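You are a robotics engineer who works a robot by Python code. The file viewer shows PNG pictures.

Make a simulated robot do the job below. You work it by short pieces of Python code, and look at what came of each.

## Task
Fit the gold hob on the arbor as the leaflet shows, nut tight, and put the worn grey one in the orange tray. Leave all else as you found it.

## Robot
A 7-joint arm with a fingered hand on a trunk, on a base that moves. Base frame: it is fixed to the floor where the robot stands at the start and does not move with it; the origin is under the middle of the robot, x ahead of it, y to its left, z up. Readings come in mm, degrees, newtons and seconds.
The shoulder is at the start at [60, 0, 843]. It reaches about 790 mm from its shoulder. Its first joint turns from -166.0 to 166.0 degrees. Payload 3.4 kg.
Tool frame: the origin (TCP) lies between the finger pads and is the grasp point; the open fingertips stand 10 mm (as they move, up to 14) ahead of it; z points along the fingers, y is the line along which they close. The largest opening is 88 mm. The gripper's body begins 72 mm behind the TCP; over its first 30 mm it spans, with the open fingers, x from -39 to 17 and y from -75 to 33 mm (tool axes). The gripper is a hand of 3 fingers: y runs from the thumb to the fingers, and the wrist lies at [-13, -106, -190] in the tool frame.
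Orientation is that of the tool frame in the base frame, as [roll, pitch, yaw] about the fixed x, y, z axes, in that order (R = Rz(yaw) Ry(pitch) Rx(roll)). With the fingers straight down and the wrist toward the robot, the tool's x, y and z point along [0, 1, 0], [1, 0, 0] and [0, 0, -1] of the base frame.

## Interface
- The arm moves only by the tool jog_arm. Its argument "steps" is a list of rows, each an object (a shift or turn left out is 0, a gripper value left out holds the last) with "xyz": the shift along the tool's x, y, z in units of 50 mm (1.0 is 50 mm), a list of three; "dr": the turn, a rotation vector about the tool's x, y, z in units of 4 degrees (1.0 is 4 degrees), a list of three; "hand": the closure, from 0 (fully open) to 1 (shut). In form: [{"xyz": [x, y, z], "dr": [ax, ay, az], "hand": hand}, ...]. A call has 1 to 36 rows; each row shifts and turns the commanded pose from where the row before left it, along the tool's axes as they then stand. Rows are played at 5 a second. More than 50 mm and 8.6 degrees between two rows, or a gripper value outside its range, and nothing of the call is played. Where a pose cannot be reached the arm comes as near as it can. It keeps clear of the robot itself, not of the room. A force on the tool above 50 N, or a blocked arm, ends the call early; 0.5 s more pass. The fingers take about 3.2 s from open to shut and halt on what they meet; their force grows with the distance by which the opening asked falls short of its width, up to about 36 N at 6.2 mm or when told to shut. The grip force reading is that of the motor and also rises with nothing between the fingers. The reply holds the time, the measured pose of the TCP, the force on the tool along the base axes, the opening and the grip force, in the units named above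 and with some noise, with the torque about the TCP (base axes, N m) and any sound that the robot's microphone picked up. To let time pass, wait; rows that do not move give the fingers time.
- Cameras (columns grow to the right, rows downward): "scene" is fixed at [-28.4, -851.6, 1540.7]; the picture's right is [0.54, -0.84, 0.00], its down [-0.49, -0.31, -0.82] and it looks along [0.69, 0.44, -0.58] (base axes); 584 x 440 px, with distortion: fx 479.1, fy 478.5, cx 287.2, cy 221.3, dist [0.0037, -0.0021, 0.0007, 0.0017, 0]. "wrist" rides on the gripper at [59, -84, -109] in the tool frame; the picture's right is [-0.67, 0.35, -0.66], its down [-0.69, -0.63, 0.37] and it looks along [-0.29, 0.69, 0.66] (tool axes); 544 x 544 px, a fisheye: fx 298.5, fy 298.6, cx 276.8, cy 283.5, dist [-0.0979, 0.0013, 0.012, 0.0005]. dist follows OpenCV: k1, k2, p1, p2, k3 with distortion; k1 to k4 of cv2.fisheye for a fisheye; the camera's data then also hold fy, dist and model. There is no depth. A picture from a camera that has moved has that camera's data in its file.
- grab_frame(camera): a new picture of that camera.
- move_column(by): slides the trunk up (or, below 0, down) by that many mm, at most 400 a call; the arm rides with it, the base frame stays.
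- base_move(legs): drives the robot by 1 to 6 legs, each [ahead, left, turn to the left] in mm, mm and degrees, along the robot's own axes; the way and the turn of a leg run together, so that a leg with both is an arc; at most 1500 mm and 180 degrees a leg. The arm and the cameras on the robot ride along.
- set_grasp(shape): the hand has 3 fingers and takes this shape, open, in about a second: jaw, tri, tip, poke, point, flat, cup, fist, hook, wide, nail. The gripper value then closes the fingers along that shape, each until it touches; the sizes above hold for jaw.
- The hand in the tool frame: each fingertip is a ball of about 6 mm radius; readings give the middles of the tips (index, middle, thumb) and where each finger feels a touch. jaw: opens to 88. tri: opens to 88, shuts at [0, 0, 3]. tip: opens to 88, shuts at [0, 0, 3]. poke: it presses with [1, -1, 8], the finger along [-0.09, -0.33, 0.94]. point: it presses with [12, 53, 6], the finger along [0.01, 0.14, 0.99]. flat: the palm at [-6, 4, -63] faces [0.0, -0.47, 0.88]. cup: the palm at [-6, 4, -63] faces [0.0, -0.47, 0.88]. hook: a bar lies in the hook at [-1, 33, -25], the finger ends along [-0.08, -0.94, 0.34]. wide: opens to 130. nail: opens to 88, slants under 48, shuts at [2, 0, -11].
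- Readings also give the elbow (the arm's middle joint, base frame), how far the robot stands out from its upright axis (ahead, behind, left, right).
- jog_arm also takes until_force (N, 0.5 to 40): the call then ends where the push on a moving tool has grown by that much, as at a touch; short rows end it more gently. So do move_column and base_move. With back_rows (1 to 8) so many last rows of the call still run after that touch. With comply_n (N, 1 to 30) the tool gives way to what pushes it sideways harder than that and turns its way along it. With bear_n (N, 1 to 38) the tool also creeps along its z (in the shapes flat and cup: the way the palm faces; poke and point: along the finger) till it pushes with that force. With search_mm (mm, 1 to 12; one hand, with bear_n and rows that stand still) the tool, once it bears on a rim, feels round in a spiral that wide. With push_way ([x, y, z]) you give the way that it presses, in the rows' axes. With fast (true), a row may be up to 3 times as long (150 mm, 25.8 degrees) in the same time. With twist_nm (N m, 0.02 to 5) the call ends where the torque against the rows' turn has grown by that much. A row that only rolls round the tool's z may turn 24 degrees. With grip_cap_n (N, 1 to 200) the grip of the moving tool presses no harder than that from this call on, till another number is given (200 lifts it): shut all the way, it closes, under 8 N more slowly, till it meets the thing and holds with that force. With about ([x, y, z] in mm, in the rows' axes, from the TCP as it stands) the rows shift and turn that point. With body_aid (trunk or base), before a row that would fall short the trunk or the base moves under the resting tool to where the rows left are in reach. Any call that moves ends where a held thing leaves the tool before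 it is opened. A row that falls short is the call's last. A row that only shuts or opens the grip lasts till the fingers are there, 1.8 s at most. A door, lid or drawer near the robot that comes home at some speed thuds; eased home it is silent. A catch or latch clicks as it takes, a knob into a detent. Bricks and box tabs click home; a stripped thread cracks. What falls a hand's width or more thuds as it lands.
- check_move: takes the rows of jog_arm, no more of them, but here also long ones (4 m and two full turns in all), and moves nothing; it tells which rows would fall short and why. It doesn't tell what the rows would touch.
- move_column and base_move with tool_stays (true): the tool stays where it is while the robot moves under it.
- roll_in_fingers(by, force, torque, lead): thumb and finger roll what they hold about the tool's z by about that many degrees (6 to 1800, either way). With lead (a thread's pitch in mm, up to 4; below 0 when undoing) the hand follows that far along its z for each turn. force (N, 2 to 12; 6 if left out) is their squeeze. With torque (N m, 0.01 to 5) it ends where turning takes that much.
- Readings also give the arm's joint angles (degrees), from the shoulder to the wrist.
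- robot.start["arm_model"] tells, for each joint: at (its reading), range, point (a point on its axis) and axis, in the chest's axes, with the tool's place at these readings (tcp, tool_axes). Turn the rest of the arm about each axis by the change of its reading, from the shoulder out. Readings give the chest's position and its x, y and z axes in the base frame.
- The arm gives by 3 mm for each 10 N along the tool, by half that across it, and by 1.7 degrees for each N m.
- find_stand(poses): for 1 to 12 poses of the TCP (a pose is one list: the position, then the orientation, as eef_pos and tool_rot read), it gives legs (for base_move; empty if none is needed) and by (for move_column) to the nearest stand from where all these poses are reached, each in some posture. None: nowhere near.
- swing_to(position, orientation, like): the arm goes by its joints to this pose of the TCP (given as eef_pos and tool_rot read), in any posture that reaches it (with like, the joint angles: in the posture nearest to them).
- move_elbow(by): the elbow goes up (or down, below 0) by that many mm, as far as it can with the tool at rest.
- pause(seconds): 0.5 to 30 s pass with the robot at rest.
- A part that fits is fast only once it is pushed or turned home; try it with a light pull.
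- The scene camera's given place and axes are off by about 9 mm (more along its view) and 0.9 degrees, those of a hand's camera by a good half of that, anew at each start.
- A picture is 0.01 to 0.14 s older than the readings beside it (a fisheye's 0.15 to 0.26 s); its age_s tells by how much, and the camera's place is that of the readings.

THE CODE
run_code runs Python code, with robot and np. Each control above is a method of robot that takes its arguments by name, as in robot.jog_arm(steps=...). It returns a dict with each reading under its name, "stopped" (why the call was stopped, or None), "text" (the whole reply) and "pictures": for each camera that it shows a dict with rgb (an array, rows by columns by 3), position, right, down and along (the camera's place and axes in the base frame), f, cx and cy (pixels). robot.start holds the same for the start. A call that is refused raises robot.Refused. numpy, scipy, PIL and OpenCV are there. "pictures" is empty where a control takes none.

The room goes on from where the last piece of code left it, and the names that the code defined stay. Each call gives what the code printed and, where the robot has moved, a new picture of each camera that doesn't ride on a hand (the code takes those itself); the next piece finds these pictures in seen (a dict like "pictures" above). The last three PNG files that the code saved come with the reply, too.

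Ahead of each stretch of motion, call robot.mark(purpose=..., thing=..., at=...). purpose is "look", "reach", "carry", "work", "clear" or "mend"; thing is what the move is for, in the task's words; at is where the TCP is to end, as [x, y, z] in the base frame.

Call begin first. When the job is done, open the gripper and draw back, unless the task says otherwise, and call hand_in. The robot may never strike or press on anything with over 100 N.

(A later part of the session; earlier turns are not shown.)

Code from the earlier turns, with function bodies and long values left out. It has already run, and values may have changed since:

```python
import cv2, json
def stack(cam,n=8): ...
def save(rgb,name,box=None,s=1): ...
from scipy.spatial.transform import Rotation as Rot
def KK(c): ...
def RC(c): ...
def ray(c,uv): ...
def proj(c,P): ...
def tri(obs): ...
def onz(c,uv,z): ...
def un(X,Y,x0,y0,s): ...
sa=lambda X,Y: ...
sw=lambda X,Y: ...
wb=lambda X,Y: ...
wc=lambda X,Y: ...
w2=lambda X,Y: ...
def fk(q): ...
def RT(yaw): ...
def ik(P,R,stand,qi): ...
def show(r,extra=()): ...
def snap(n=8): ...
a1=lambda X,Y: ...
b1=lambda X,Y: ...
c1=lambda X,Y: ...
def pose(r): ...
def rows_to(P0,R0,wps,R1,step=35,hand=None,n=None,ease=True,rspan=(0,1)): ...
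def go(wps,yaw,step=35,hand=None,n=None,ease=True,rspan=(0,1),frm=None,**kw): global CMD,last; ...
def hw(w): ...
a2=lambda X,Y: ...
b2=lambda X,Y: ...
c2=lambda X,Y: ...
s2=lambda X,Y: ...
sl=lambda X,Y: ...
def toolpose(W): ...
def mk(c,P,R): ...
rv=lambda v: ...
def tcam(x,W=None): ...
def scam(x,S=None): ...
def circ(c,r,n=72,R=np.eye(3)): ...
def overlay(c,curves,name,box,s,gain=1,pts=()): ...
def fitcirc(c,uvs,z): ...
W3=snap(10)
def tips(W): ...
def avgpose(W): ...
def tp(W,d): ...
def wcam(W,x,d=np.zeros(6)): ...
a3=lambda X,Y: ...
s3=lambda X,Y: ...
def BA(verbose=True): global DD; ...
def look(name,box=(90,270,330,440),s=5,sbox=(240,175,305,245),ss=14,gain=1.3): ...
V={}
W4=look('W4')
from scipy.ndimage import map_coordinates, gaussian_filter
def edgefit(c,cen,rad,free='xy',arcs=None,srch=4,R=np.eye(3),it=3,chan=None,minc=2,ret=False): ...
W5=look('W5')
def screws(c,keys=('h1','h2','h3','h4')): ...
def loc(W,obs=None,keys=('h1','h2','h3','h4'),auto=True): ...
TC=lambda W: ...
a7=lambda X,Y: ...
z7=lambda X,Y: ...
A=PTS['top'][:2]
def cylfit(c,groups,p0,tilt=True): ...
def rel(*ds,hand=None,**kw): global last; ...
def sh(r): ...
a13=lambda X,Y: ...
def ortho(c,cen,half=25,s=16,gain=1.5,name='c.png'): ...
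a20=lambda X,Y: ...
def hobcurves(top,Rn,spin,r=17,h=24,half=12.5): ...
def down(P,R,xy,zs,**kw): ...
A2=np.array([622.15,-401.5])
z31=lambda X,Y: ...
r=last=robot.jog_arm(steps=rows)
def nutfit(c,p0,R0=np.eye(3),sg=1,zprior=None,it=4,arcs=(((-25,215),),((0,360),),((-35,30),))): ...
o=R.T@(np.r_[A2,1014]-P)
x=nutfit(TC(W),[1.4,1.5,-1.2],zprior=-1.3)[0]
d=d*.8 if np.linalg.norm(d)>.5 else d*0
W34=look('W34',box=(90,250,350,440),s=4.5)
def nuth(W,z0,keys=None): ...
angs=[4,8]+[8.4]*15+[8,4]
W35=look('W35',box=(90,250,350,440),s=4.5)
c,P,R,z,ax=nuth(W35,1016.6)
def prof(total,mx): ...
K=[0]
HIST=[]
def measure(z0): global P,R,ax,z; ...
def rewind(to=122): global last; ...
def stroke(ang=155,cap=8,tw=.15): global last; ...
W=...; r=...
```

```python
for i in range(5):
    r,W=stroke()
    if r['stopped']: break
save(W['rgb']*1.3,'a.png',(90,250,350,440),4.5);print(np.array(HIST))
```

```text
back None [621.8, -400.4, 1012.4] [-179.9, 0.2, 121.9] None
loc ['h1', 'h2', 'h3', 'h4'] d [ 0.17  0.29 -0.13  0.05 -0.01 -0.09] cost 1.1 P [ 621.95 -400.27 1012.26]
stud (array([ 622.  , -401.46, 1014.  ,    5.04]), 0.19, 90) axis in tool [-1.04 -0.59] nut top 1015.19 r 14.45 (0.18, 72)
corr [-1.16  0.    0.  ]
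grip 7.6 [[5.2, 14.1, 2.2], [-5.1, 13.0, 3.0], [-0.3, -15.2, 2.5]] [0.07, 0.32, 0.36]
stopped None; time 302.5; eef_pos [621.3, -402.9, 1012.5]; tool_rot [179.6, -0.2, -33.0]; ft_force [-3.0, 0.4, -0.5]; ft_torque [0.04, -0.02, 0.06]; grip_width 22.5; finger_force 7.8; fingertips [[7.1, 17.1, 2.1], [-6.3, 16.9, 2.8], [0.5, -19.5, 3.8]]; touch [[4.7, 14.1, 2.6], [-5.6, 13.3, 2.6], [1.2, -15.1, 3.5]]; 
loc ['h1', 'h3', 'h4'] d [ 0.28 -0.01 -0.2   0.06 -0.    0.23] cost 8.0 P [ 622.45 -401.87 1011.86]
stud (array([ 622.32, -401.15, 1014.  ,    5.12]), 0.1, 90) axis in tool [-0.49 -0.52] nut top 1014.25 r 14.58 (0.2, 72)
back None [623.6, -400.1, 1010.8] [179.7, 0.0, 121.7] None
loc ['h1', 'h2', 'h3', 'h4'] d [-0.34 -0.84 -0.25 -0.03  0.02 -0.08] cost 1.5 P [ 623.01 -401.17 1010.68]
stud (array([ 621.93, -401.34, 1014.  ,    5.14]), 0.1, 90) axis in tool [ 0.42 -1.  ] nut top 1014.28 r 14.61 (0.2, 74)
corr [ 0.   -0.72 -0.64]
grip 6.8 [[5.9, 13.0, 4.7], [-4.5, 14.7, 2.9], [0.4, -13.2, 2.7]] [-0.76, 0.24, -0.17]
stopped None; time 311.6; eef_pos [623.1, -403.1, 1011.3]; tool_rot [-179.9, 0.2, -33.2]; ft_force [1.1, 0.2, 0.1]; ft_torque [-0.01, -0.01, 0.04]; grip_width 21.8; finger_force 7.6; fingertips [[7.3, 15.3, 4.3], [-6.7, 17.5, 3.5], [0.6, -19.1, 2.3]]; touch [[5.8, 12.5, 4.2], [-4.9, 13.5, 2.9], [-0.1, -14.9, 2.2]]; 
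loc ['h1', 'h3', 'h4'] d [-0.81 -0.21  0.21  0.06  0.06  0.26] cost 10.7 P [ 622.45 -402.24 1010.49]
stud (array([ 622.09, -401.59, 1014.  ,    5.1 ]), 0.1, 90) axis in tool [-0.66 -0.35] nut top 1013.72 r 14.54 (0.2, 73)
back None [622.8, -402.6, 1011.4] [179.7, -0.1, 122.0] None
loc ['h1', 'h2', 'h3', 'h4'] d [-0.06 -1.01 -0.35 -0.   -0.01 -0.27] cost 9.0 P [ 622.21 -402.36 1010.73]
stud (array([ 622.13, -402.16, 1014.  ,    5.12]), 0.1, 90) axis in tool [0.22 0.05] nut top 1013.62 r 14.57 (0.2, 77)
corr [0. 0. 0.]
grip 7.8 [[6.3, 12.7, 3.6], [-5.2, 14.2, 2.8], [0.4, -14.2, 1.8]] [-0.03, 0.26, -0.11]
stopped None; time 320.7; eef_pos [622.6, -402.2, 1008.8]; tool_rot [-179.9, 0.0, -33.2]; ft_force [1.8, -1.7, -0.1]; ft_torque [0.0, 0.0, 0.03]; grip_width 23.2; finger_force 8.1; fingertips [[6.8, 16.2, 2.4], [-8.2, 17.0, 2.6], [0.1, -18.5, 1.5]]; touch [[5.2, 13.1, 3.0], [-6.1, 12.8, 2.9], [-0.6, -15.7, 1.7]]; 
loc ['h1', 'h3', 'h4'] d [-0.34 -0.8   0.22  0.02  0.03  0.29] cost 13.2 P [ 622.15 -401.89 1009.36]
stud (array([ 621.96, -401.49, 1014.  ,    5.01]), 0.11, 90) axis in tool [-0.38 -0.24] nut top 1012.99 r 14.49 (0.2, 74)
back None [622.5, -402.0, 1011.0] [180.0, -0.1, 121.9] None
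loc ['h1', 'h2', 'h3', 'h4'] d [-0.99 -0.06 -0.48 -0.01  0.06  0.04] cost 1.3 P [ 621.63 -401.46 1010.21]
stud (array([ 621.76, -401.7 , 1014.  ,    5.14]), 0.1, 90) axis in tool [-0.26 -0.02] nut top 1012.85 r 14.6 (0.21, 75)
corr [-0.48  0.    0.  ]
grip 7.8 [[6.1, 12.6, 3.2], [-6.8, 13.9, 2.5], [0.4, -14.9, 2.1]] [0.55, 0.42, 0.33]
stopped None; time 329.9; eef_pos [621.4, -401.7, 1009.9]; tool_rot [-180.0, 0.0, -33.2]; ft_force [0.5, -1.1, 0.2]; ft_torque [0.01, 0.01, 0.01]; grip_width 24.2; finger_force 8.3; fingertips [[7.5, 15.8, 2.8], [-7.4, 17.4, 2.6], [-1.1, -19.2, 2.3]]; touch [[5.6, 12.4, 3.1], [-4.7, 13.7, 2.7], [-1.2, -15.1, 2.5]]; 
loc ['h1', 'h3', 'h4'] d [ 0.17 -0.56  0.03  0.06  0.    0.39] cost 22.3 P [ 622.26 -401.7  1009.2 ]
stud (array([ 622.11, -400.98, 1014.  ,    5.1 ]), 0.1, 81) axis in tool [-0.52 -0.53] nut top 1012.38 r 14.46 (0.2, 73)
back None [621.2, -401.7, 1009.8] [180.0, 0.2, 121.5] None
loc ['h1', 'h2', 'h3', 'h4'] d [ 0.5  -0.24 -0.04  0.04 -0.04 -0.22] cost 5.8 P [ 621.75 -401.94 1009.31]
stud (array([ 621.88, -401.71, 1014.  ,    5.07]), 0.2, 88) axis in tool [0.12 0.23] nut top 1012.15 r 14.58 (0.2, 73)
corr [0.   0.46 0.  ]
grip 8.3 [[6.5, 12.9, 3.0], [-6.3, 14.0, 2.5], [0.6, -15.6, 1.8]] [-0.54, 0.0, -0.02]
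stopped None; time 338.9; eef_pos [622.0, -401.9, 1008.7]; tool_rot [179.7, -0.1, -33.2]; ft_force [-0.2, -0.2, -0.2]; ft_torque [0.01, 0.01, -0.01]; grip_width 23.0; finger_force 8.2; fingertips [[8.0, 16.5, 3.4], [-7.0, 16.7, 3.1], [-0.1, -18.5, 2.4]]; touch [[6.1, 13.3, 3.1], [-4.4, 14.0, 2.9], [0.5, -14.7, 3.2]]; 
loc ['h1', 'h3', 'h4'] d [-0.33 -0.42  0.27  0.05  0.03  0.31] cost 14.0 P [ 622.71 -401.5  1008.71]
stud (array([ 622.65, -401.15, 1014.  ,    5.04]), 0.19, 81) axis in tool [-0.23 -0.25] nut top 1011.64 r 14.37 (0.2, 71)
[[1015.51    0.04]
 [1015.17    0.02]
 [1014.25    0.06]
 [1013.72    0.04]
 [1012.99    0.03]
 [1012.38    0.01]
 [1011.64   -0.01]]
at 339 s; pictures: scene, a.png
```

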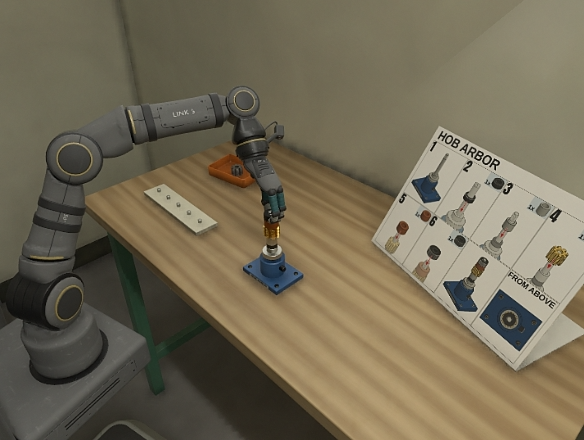

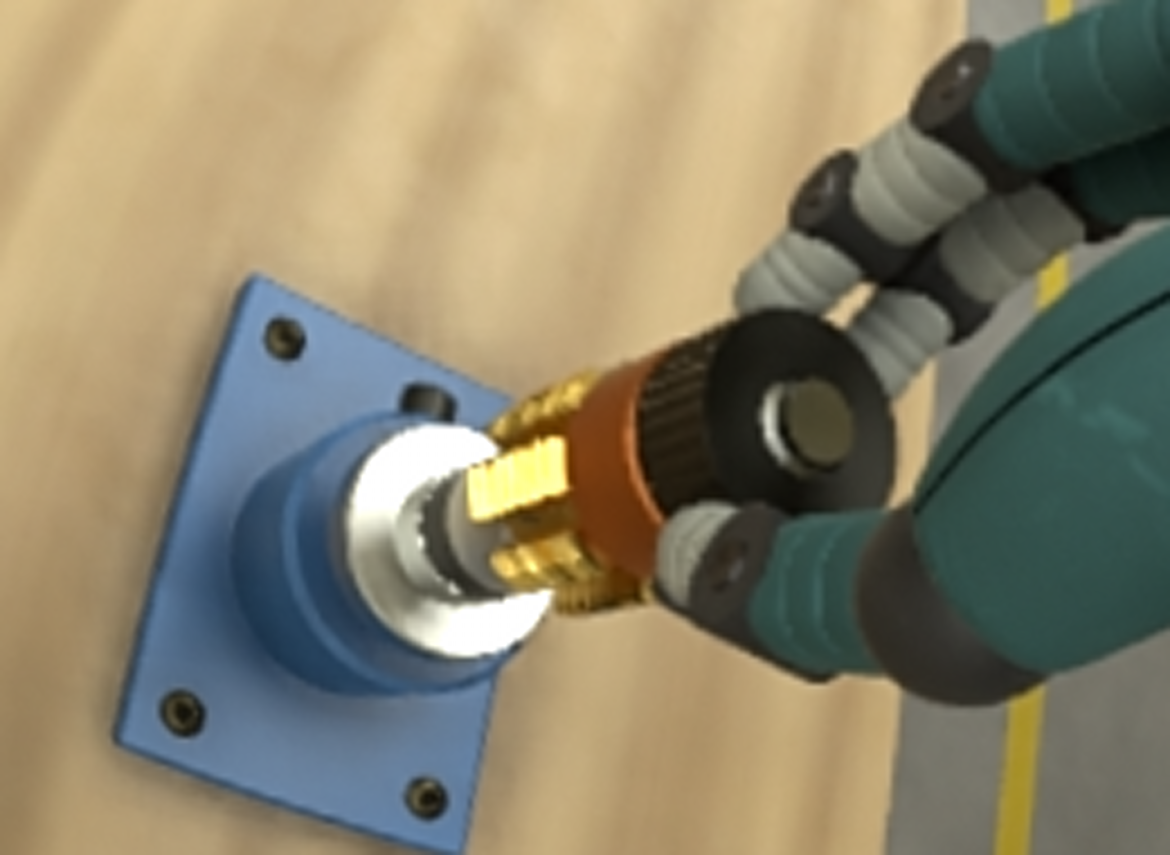

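```python
for i in range(3):
    r,W=stroke(cap=15,tw=.14)
    if r['stopped'] or r['ft_torque'][2]>.1: break
print(r['text'])
save(W['rgb']*1.3,'a.png',(90,250,350,440),4.5);print(np.array(HIST))
```

```text
back None [623.2, -401.0, 1009.1] [180.0, -0.2, 121.7] None
loc ['h1', 'h2', 'h3', 'h4'] d [ 0.3  -0.13  0.08  0.01 -0.02 -0.07] cost 0.8 P [ 622.73 -401.31 1008.91]
stud (array([ 622.  , -401.13, 1014.  ,    5.08]), 0.1, 87) axis in tool [ 0.55 -0.53] nut top 1011.44 r 14.57 (0.2, 77)
corr [ 0.   -0.47  0.  ]
grip 14.6 [[7.6, 13.7, 3.4], [-5.9, 14.5, 2.8], [0.4, -14.3, 2.0]] [-0.21, -0.72, -0.49]
stopped None; time 348.3; eef_pos [622.7, -401.7, 1009.4]; tool_rot [179.8, 0.2, -33.7]; ft_force [1.5, 1.1, 2.7]; ft_torque [0.0, -0.01, 0.04]; grip_width 21.0; finger_force 15.6; fingertips [[7.0, 16.1, 2.9], [-7.1, 17.2, 3.4], [-0.3, -18.3, 1.8]]; touch [[5.8, 12.1, 3.6], [-4.8, 13.3, 2.5], [-0.5, -15.3, 2.1]]; 
loc ['h1', 'h3', 'h4'] d [-0.04 -0.7  -0.26 -0.02  0.01  0.04] cost 1.0 P [ 622.63 -401.75 1008.5 ]
stud (array([ 623.34, -401.1 , 1014.  ,    5.59]), 0.34, 84) axis in tool [ 0.22 -0.93] nut top 1011.81 r 14.35 (0.2, 75)
back None [620.1, -402.6, 1010.3] [179.8, -0.2, 122.3] None
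loc ['h1', 'h2', 'h3', 'h4'] d [ 0.99  0.26 -0.55  0.05 -0.05 -0.12] cost 3.6 P [ 621.57 -402.31 1008.32]
stud (array([ 622.17, -401.37, 1014.  ,    5.11]), 0.11, 89) axis in tool [0.5  1.02] nut top 1010.8 r 14.6 (0.2, 77)
corr [0.   0.75 0.  ]
grip 12.8 [[6.2, 14.4, 4.0], [-6.3, 14.7, 3.3], [-0.1, -14.2, 1.9]] [0.72, 0.55, -0.04]
stopped stopped in row 13: the torque grew by the amount asked; the commanded pose is now the measured one; time 357.8; eef_pos [622.3, -401.5, 1008.1]; tool_rot [-179.8, -0.3, -10.0]; ft_force [0.9, -0.1, 0.6]; ft_torque [0.0, 0.0, 0.21]; grip_width 22.1; finger_force 14.6; fingertips [[7.2, 16.9, 3.2], [-8.0, 18.2, 2.9], [-2.8, -17.7, 1.9]]; touch [[4.4, 13.3, 2.6], [-6.1, 14.0, 2.7], [-1.5, -14.6, 2.5]]; 
loc ['h1', 'h3', 'h4'] d [ 1.39  0.12 -0.8  -0.04 -0.09 -0.32] cost 16.0 P [ 623.79 -401.15 1006.67]
stud (array([ 622.66, -401.12, 1014.  ,    5.04]), 0.2, 87) axis in tool [-1.09  0.16] nut top 1010.3 r 14.52 (0.2, 72)
time: 357.8
eef_pos: [622.3, -401.5, 1008.1]
tool_rot: [-179.8, -0.3, -10.0]
ft_force: [0.9, -0.1, 0.6]
ft_torque: [0.0, 0.0, 0.21]
grip_width: 22.1
finger_force: 14.6
shape: tri
fingertips: [[7.2, 16.9, 3.2], [-8.0, 18.2, 2.9], [-2.8, -17.7, 1.9]]
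touch: [[4.4, 13.3, 2.6], [-6.1, 14.0, 2.7], [-1.5, -14.6, 2.5]]
joint angles: [-17.5, 12.8, -48.9, 84.9, -25.6, 74.6, 74.8]
elbow: [360.7, -137.9, 1183.0]
joints allow a turn about the tool's z of: [50.0, -160.0]
trunk travel left (down, up): [-406.0, 184.0]
robot x, y, heading: [216.6, -135.2, -0.3]
stands out: [503.0, 266.0, 280.0, 311.0]
chest position: [215.0, -137.9, 932.3]
chest axes: [[1.0, -0.0013, 0.0002], [0.0013, 1.0, -0.0004], [-0.0002, 0.0004, 1.0]]
stopped in row 13: the torque grew by the amount asked; the commanded pose is now the measured one
[[1015.51    0.04]
 [1015.17    0.02]
 [1014.25    0.06]
 [1013.72    0.04]
 [1012.99    0.03]
 [1012.38    0.01]
 [1011.64   -0.01]
 [1011.81    0.04]
 [1010.3     0.21]]
at 358 s; pictures: scene, a.png
```

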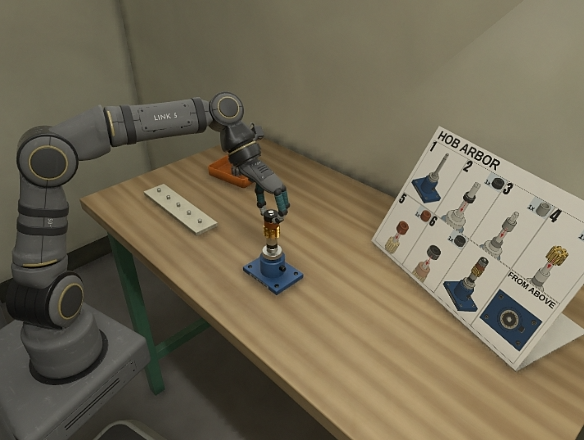

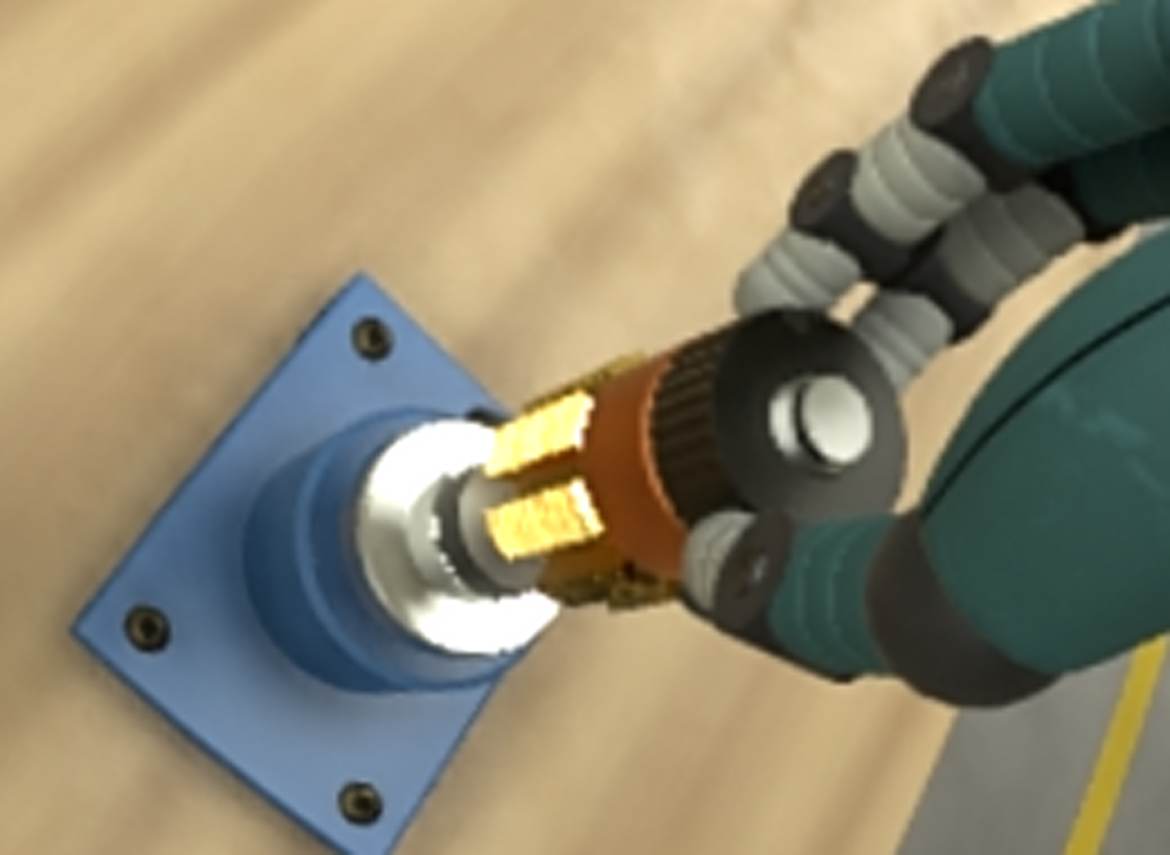

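```python
Wa=snap(8);Wa['r']=last
robot.mark(purpose='work',thing='nut: tighten it',at=[A2[0],A2[1],1007.5])
rows=[{'hand':1}]+[{'dr':[0,0,2/4]}]*9+[{},{},{}]
r=last=robot.jog_arm(steps=rows,twist_nm=.2,grip_cap_n=26);print(r['text'])
Wb=measure(1010.2)
def knurl(W):
    c,P,R=loc(W);t=edgefit(c,np.r_[A2,1014],4.95,'xyr',srch=2.5,it=4)[0]
    n=edgefit(c,[t[0],t[1],1010.2],14.55,'xyr',srch=3)[0]
    a=np.radians(np.arange(-60,60,.125));zz=np.linspace(1010.5,997.5,100)
    aa,z2=np.meshgrid(a,zz);uv=proj(c,np.c_[n[0]+14.8*np.cos(aa.ravel()),n[1]+14.8*np.sin(aa.ravel()),z2.ravel()]).reshape(*aa.shape,2).astype(np.float32)
    return cv2.remap(c['rgb'].astype(np.float32),uv[...,0],uv[...,1],cv2.INTER_CUBIC)
save(np.vstack([knurl(Wa),knurl(Wb)])*3.5,'b.png')
save(Wb['rgb']*1.3,'a.png',(90,250,350,440),4.5)
```

```text
time: 361.3
eef_pos: [622.7, -408.0, 1005.5]
tool_rot: [-179.9, -0.5, -24.5]
ft_force: [0.1, -14.9, -2.2]
ft_torque: [-0.02, 0.02, 0.09]
grip_width: 12.2
finger_force: 25.8
shape: tri
fingertips: [[7.2, 9.8, 2.5], [-7.8, 11.8, 1.9], [13.0, 9.8, -8.4]]
touch: [[8.0, 10.2, 0.0], [-6.3, 9.7, 2.6], -]
joint angles: [-14.3, 20.7, -50.1, 77.3, -21.0, 83.0, 83.1]
elbow: [394.4, -136.0, 1168.9]
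joints allow a turn about the tool's z of: [40.0, -180.0]
trunk travel left (down, up): [-406.0, 184.0]
robot x, y, heading: [216.7, -135.5, -0.3]
stands out: [522.0, 266.0, 280.0, 310.0]
chest position: [215.0, -139.9, 933.2]
chest axes: [[1.0, -0.0019, 0.0001], [0.0019, 1.0, 0.0019], [-0.0001, -0.0019, 1.0]]
stopped in row 10: the torque grew by the amount asked; the commanded pose is now the measured one
loc ['h1', 'h3', 'h4'] d [-0.37 -0.38  0.12 -0.    0.03  0.04] cost 0.7 P [ 622.3  -407.98 1005.84]
stud (array([ 621.81, -401.47, 1014.  ,    5.5 ]), 0.24, 44) axis in tool [-3.12 -5.72] nut top 1011.2 r 15.08 (0.66, 43)
loc ['h1', 'h3', 'h4'] d [ 1.39  0.13 -0.84 -0.04 -0.09 -0.31] cost 15.8 P [ 623.79 -401.15 1006.64]
loc ['h1', 'h3', 'h4'] d [-0.37 -0.38  0.12 -0.    0.03  0.04] cost 0.7 P [ 622.3  -407.98 1005.84]
at 362 s; pictures: scene, b.png, a.png
```

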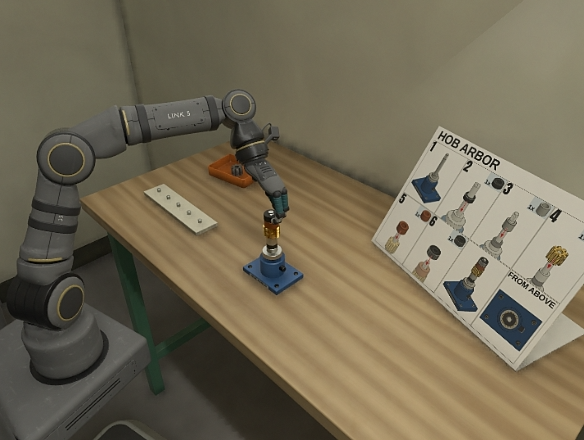

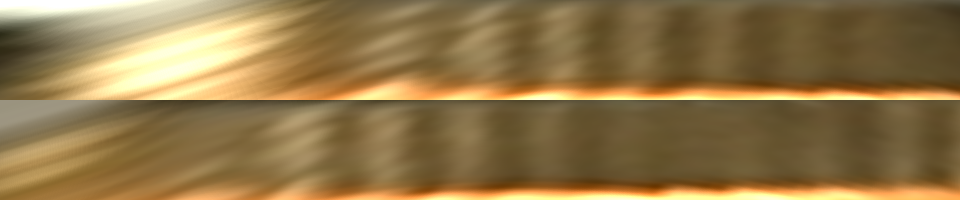

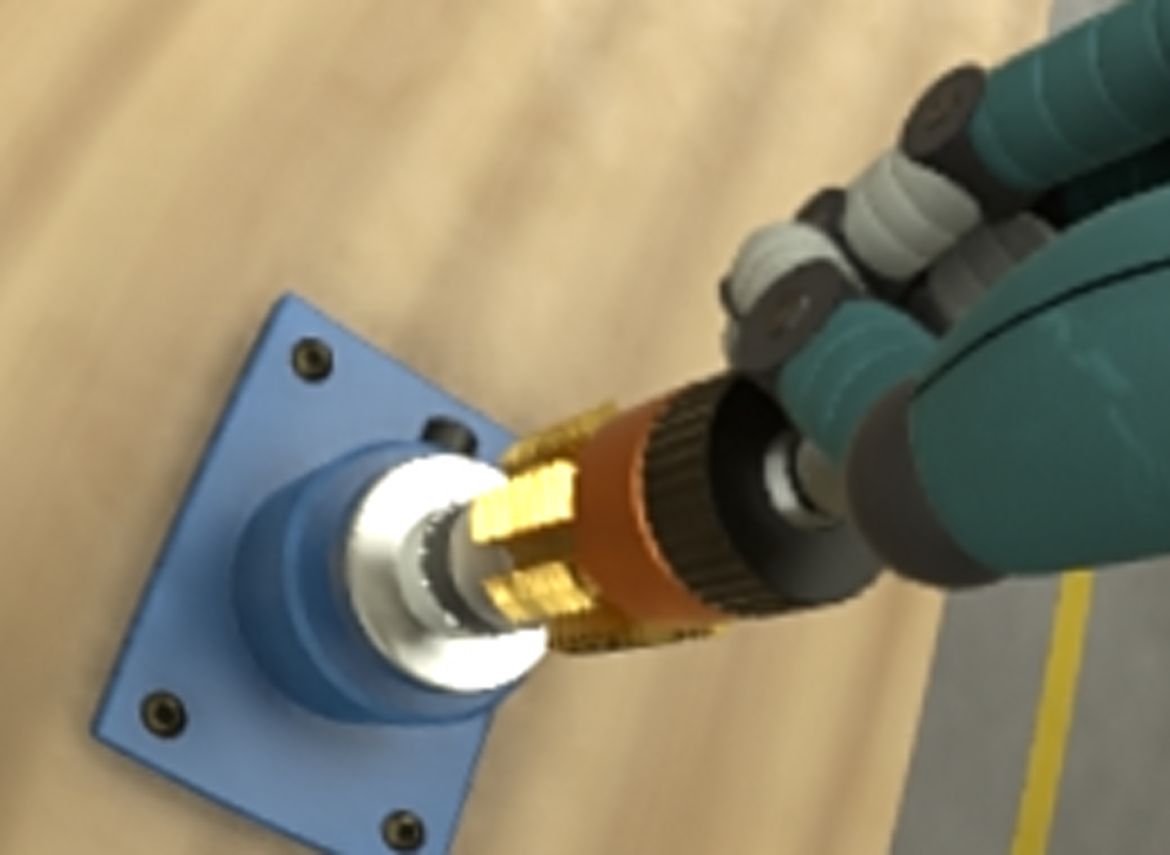

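```python
Wc=look('Wc',box=(150,250,370,440),s=5,sbox=(250,185,300,245),ss=16,gain=1.6)
```

```text
Wc [ 622.68 -407.12 1005.96] [-179.93   -0.33  -24.71]
at 362 s; pictures: a.png, b.png
```

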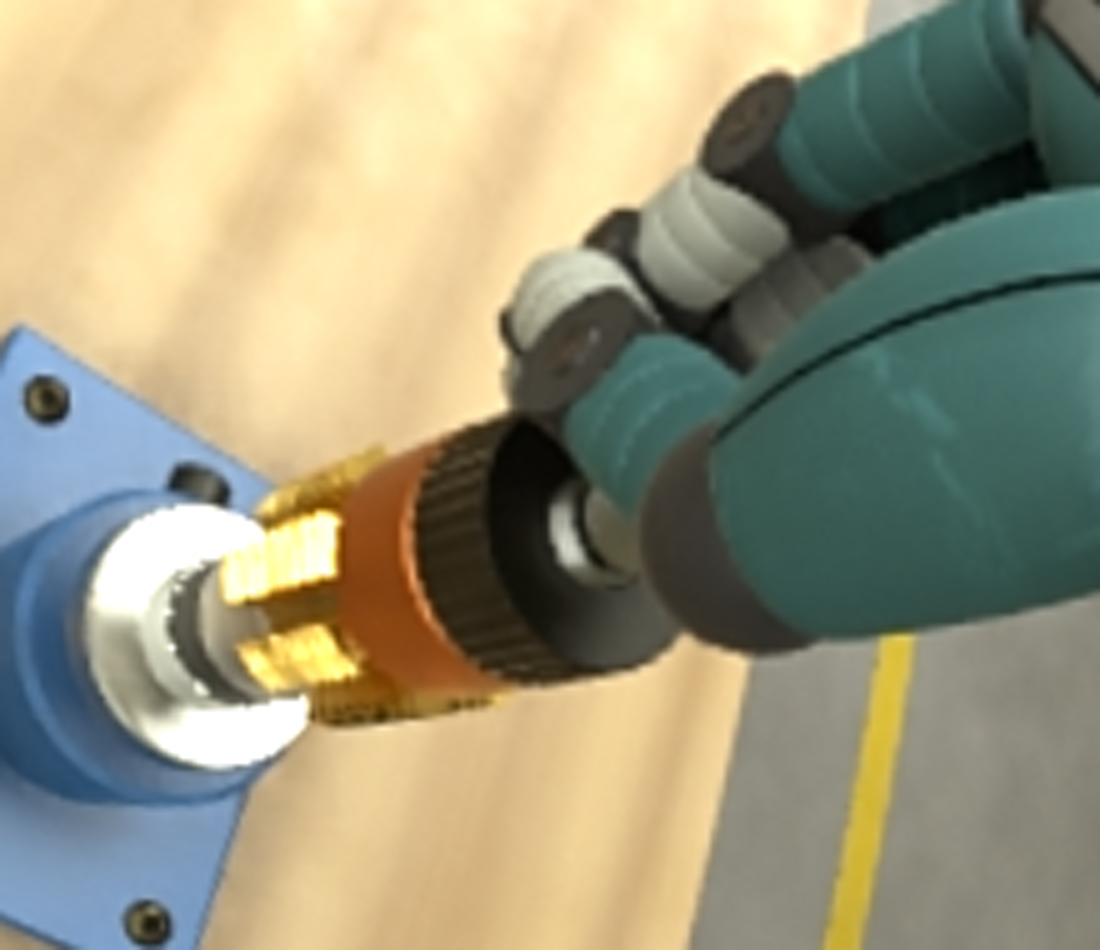

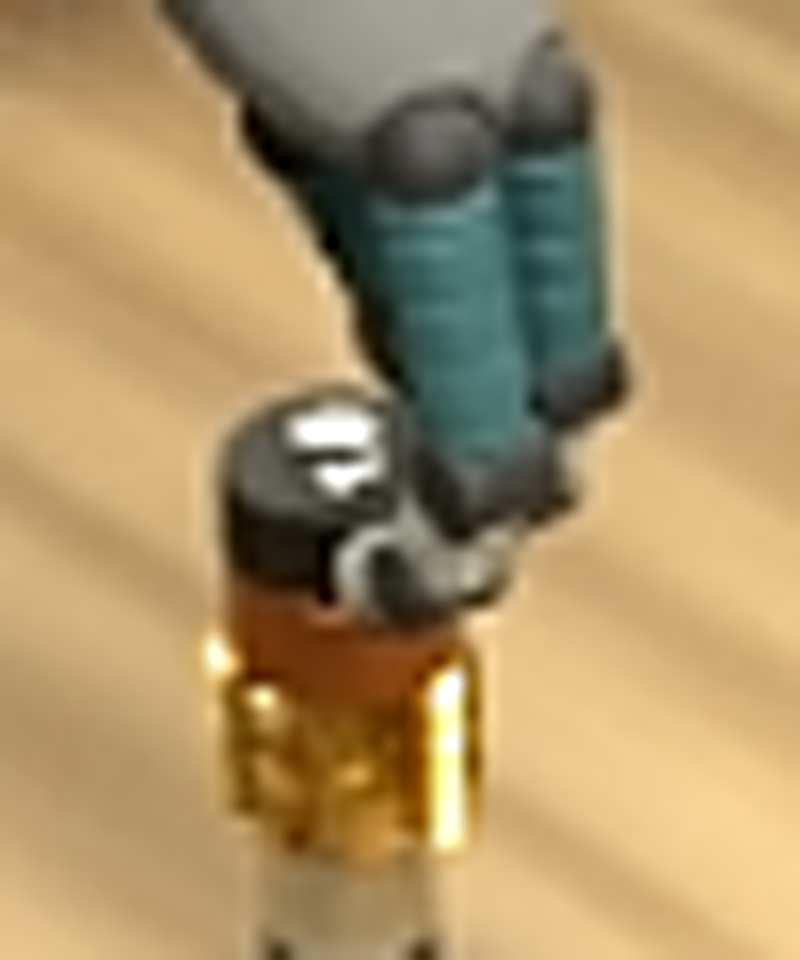

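```python
robot.mark(purpose='mend',thing='nut: grip anew after the thumb slid off',at=[A2[0],A2[1],1007.3])
rows=[{'xyz':[1/50,4/50,-7/50]},{'xyz':[0,2/50,-9/50],'hand':hw(14)},{'xyz':[0,0,-7/50],'hand':hw(20)},{'xyz':[0,0,-2/50],'hand':hw(42)}]
r=last=robot.jog_arm(steps=rows,grip_cap_n=15);sh(r)
T=np.array([*A2,1027])-RT(70)@[.3,0,0]
r=go([T],70);sh(r)
Wd=look('Wd',box=(90,250,350,440),s=4.5)
c,P,R,z,ax=nuth(Wd,1010.1)
```

```text
stopped None; time 363.4; eef_pos [622.7, -407.5, 1032.6]; tool_rot [-179.8, -0.1, -24.4]; ft_force [-0.4, 0.2, 0.1]; ft_torque [0.02, 0.02, 0.0]; grip_width 40.9; finger_force 0.0; fingertips [[7.5, 26.9, 3.1], [-6.9, 27.0, 3.2], [0.4, -28.2, 1.2]]; 
stopped None; time 367.6; eef_pos [622.2, -400.9, 1028.2]; tool_rot [179.9, -0.1, 69.8]; ft_force [-0.7, 0.4, 0.3]; ft_torque [-0.01, 0.01, 0.03]; grip_width 41.7; finger_force 0.1; fingertips [[7.5, 26.9, 3.1], [-6.9, 27.0, 3.2], [0.4, -28.2, 1.2]]; 
Wd [ 621.54 -400.75 1026.08] [-179.99   -0.01   69.57]
loc ['h1', 'h2', 'h3'] d [-0.08  0.01 -0.2   0.01 -0.   -0.08] cost 1.2 P [ 621.8  -400.82 1026.95]
stud (array([ 622.31, -401.84, 1014.  ,    5.12]), 0.11, 90) axis in tool [-0.79  0.83] nut top 1010.2 r 14.62 (0.15, 76)
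at 368 s; pictures: scene, a.png, b.png
```

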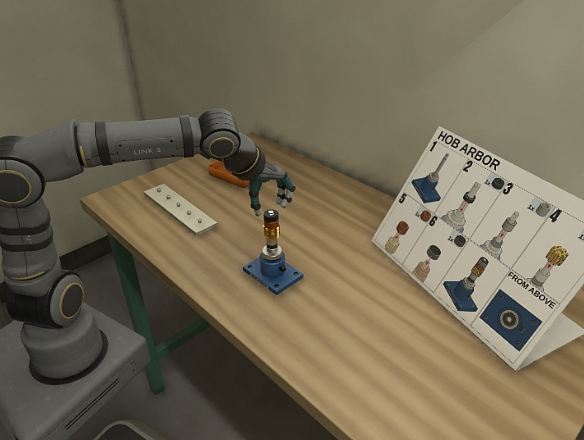

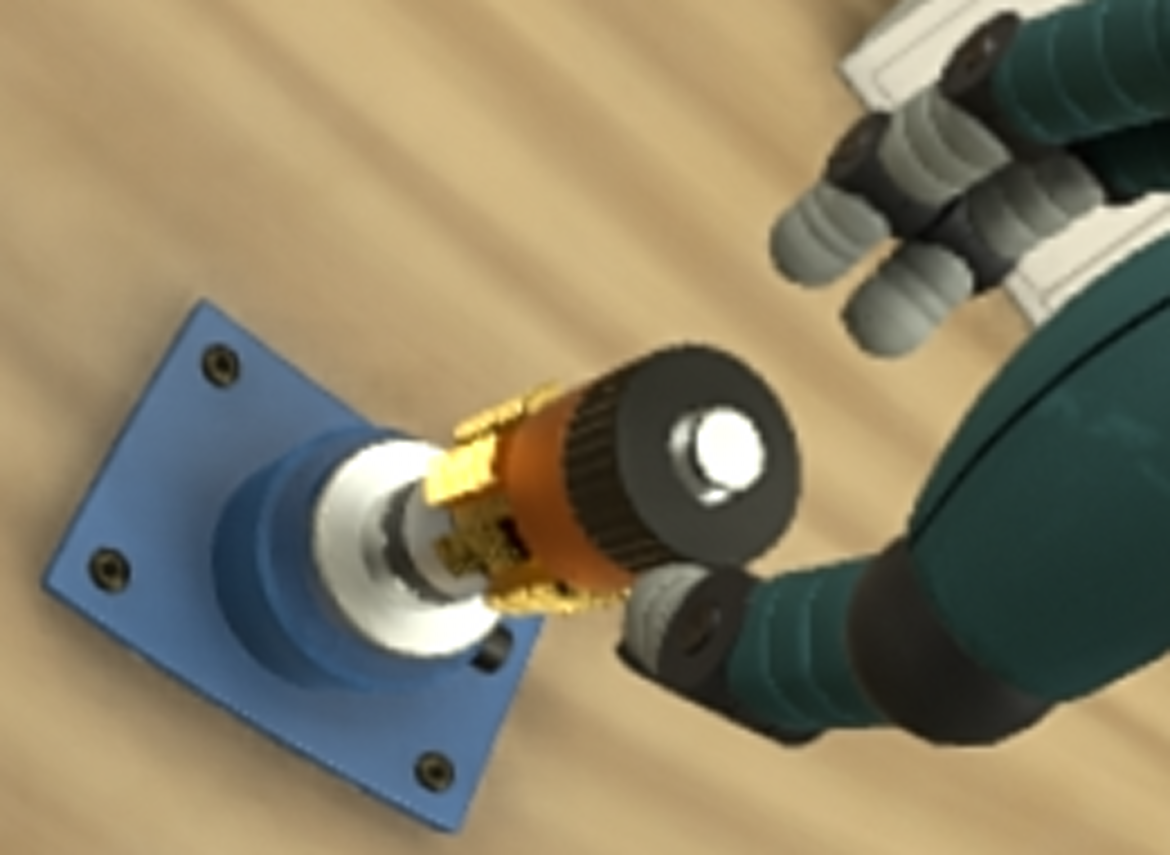

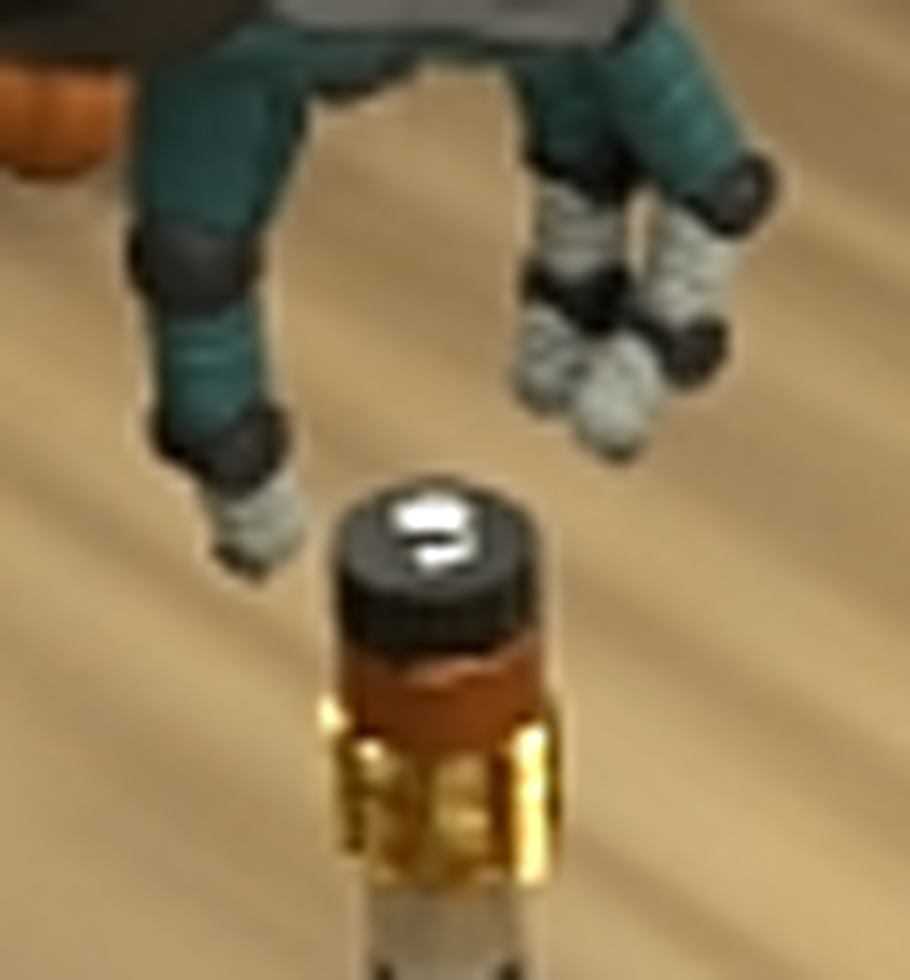

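```python
T=np.array([*A2,1007.3])-RT(70)@[.2,0,0]
r=go([T],70,step=8,frm=(P,R));sh(r)
measure(1010.2)
o=R.T@(np.r_[A2,1010.2]-P);d=o-[.2,0,-2.9];d=np.where(abs(d)>.4,d*.8,0);print('corr',d)
r=rel(d,(0,0,0),(0,0,0),(0,0,0),hand=1,grip_cap_n=15);sh(r)
We=measure(1010.2)
robot.mark(purpose='work',thing='nut: tighten it',at=[A2[0],A2[1],1007.3])
r=last=robot.jog_arm(steps=[{'dr':[0,0,2.5/4]}]*8,twist_nm=.24);print(r['text'])
Wf=measure(1010.2)
def knurl(W,a0,span=60):
    c,P,R=loc(W);t=edgefit(c,np.r_[A2,1014],4.95,'xyr',srch=2.5,it=4)[0]
    n=edgefit(c,[t[0],t[1],1010.2],14.55,'xyr',srch=3)[0]
    a=np.radians(a0+np.arange(-span,span,.125));zz=np.linspace(1010.5,997.5,100)
    aa,z2=np.meshgrid(a,zz);uv=proj(c,np.c_[n[0]+14.8*np.cos(aa.ravel()),n[1]+14.8*np.sin(aa.ravel()),z2.ravel()]).reshape(*aa.shape,2).astype(np.float32)
    return cv2.remap(c['rgb'].astype(np.float32),uv[...,0],uv[...,1],cv2.INTER_CUBIC)
save(np.vstack([knurl(w,95) for w in (W3,Wd,We,Wf)])*4.5,'b.png')
save(Wf['rgb']*1.3,'a.png',(90,250,350,440),4.5)
```

```text
stopped None; time 368.9; eef_pos [621.4, -402.1, 1006.9]; tool_rot [179.9, 0.0, 70.2]; ft_force [0.0, 0.5, 0.0]; ft_torque [0.01, 0.01, 0.0]; grip_width 41.7; finger_force 0.1; fingertips [[7.5, 26.9, 3.1], [-6.9, 27.0, 3.2], [0.4, -28.2, 1.2]]; 
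loc ['h1', 'h2', 'h3'] d [-0.54 -0.48 -0.   -0.03  0.04  0.01] cost 0.6 P [ 620.82 -402.2  1006.3 ]
stud (array([ 622.31, -401.54, 1014.  ,    5.07]), 0.15, 90) axis in tool [1.13 1.18] nut top 1010.17 r 14.54 (0.21, 74)
corr [ 0.72  0.81 -0.8 ]
stopped None; time 370.3; eef_pos [622.2, -402.3, 1008.2]; tool_rot [179.9, 0.0, 70.2]; ft_force [-0.7, -0.8, -0.5]; ft_torque [0.0, 0.01, 0.03]; grip_width 24.8; finger_force 13.9; fingertips [[7.1, 17.0, 3.0], [-6.3, 16.8, 2.9], [0.1, -18.8, 2.3]]; touch [[5.6, 13.4, 3.5], [-6.2, 13.6, 3.0], [0.7, -14.7, 1.9]]; mean force [0.67, -0.17, 0.31]; 
loc ['h1', 'h2', 'h3'] d [ 0.48  0.15 -0.2   0.   -0.02  0.03] cost 0.5 P [ 622.36 -401.91 1007.7 ]
stud (array([ 622.03, -401.64, 1014.  ,    5.05]), 0.2, 88) axis in tool [ 0.14 -0.4 ] nut top 1009.76 r 14.82 (0.25, 74)
time: 373.3
eef_pos: [621.5, -400.4, 1008.1]
tool_rot: [179.8, 0.1, 50.8]
ft_force: [1.8, 2.3, -1.2]
ft_torque: [0.02, -0.02, 0.21]
grip_width: 22.3
finger_force: 15.1
shape: tri
fingertips: [[8.4, 15.6, 2.6], [-7.1, 15.9, 2.9], [0.5, -17.3, 1.8]]
touch: [[5.5, 12.9, 3.6], [-5.5, 14.0, 3.1], [1.4, -14.2, 1.7]]
joint angles: [-15.3, -6.3, -50.2, 99.7, -9.1, 47.4, 6.7]
elbow: [279.3, -165.1, 1195.5]
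joints allow a turn about the tool's z of: [110.0, -100.0]
trunk travel left (down, up): [-406.0, 184.0]
robot x, y, heading: [216.7, -135.2, -0.3]
stands out: [447.0, 266.0, 280.0, 305.0]
chest position: [215.3, -136.6, 932.9]
chest axes: [[1.0, -0.0013, 0.0003], [0.0013, 1.0, -0.0005], [-0.0003, 0.0005, 1.0]]
loc ['h1', 'h2', 'h3'] d [ 0.86  0.05 -0.01 -0.01 -0.04  0.08] cost 1.7 P [ 622.71 -400.28 1007.51]
stud (array([ 621.94, -401.31, 1014.  ,    5.04]), 0.1, 84) axis in tool [-1.29  0.06] nut top 1010.09 r 14.6 (0.21, 77)
loc ['h1', 'h2', 'h3'] d [ 0.94  0.47 -0.08  0.02 -0.05  0.03] cost 1.2 P [ 624.25 -402.85 1008.4 ]
loc ['h1', 'h2', 'h3'] d [-0.08  0.01 -0.2   0.01 -0.   -0.08] cost 1.2 P [ 621.8  -400.82 1026.95]
loc ['h1', 'h2', 'h3'] d [ 0.48  0.15 -0.2   0.   -0.02  0.03] cost 0.5 P [ 622.36 -401.91 1007.7 ]
loc ['h1', 'h2', 'h3'] d [ 0.86  0.05 -0.01 -0.01 -0.04  0.08] cost 1.7 P [ 622.71 -400.28 1007.51]
at 373 s; pictures: scene, b.png, a.png
```

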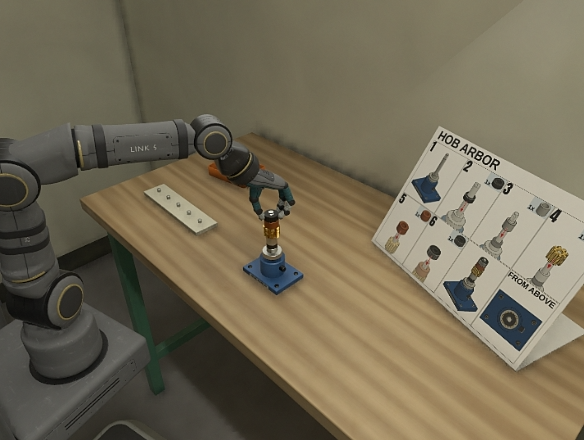

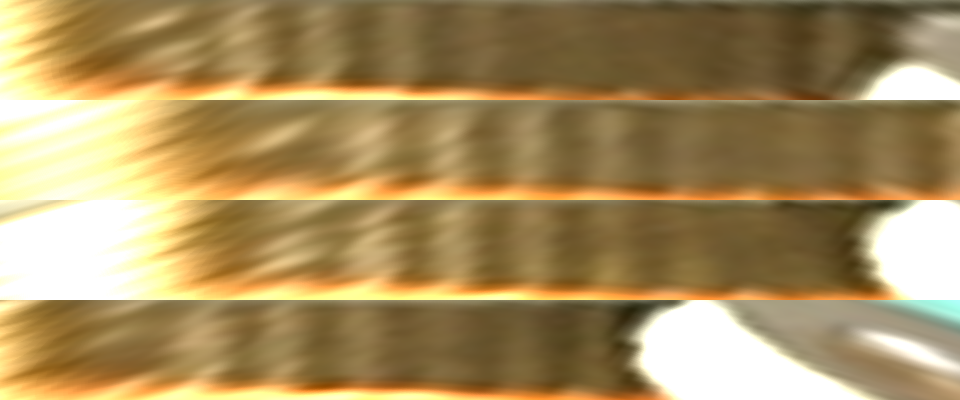

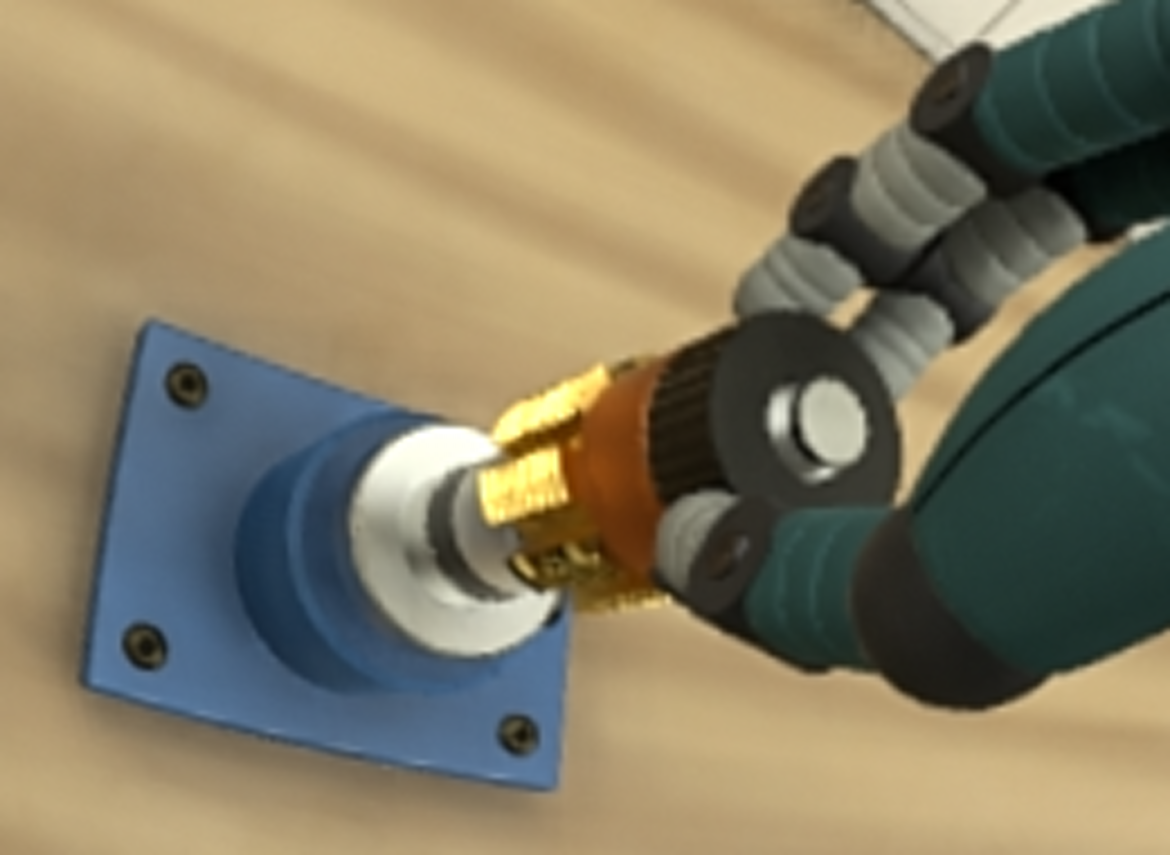

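```python
r=last=robot.jog_arm(steps=[{'dr':[0,0,2.5/4]}]*2+[{},{},{}],grip_cap_n=17);print(r['text'])
Wg=measure(1010.2)
ims=[]
for w in (W3,Wa,Wd,We,Wf,Wg):
    yaw=w['r']['tool_rot'][2];a0=10*round((yaw+40)/10)
    im=knurl(w,a0);ims.append(im)
    a=a0+np.arange(-60,60,.125);g=im[20:70].mean((0,2));g=g-gaussian_filter(g,50)
    wt=np.exp(-.5*((a-(yaw+30))/8)**2);q=(g*wt*np.exp(2j*np.pi*a/10)).sum()
    print('yaw',yaw,'phase',round(np.degrees(np.angle(q))/36,2),round(abs(q)))
save(np.vstack(ims)*4.5,'b.png')
save(Wg['rgb']*1.3,'a.png',(90,250,350,440),4.5)
```

```text
time: 374.5
eef_pos: [621.8, -400.1, 1008.1]
tool_rot: [179.7, 0.1, 45.8]
ft_force: [3.0, 2.1, 0.8]
mean force: [2.53, 3.17, 0.16]
ft_torque: [0.01, 0.01, 0.18]
grip_width: 21.2
finger_force: 16.5
shape: tri
fingertips: [[7.8, 14.7, 3.5], [-7.2, 18.1, 3.2], [-0.4, -17.9, 3.0]]
touch: [[5.4, 13.0, 3.0], [-6.2, 15.1, 3.3], [-0.9, -13.4, 2.5]]
joint angles: [-14.2, -6.2, -47.6, 99.9, -14.0, 47.9, 15.5]
elbow: [274.6, -165.6, 1192.4]
joints allow a turn about the tool's z of: [110.0, -110.0]
trunk travel left (down, up): [-406.0, 184.0]
robot x, y, heading: [216.7, -135.1, -0.3]
stands out: [446.0, 266.0, 280.0, 307.0]
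chest position: [215.4, -136.5, 932.9]
chest axes: [[1.0, -0.0013, 0.0002], [0.0013, 1.0, -0.0006], [-0.0002, 0.0006, 1.0]]
loc ['h1', 'h2', 'h3', 'h4'] d [ 0.99 -0.32  1.64 -0.12 -0.11  0.02] cost 23.9 P [ 623.02 -399.75 1009.02]
stud (array([ 622.34, -402.5 , 1014.  ,    5.16]), 0.2, 89) axis in tool [-2.44  1.44] nut top 1009.86 r 14.95 (0.3, 74)
loc ['h1', 'h2', 'h3'] d [ 0.94  0.47 -0.08  0.02 -0.05  0.03] cost 1.2 P [ 624.25 -402.85 1008.4 ]
yaw 53.2 phase -4.74 258
loc ['h1', 'h3', 'h4'] d [ 1.39  0.13 -0.84 -0.04 -0.09 -0.31] cost 15.8 P [ 623.79 -401.15 1006.64]
yaw -10.0 phase 0.09 364
loc ['h1', 'h2', 'h3'] d [-0.08  0.01 -0.2   0.01 -0.   -0.08] cost 1.2 P [ 621.8  -400.82 1026.95]
yaw 69.8 phase 1.02 384
loc ['h1', 'h2', 'h3'] d [ 0.48  0.15 -0.2   0.   -0.02  0.03] cost 0.5 P [ 622.36 -401.91 1007.7 ]
yaw 70.2 phase 1.7 325
loc ['h1', 'h2', 'h3'] d [ 0.86  0.05 -0.01 -0.01 -0.04  0.08] cost 1.7 P [ 622.71 -400.28 1007.51]
yaw 50.8 phase 0.32 232
loc ['h1', 'h2', 'h3', 'h4'] d [ 0.99 -0.32  1.64 -0.12 -0.11  0.02] cost 23.9 P [ 623.02 -399.75 1009.02]
yaw 45.8 phase 0.23 280
at 375 s; pictures: scene, b.png, a.png
```

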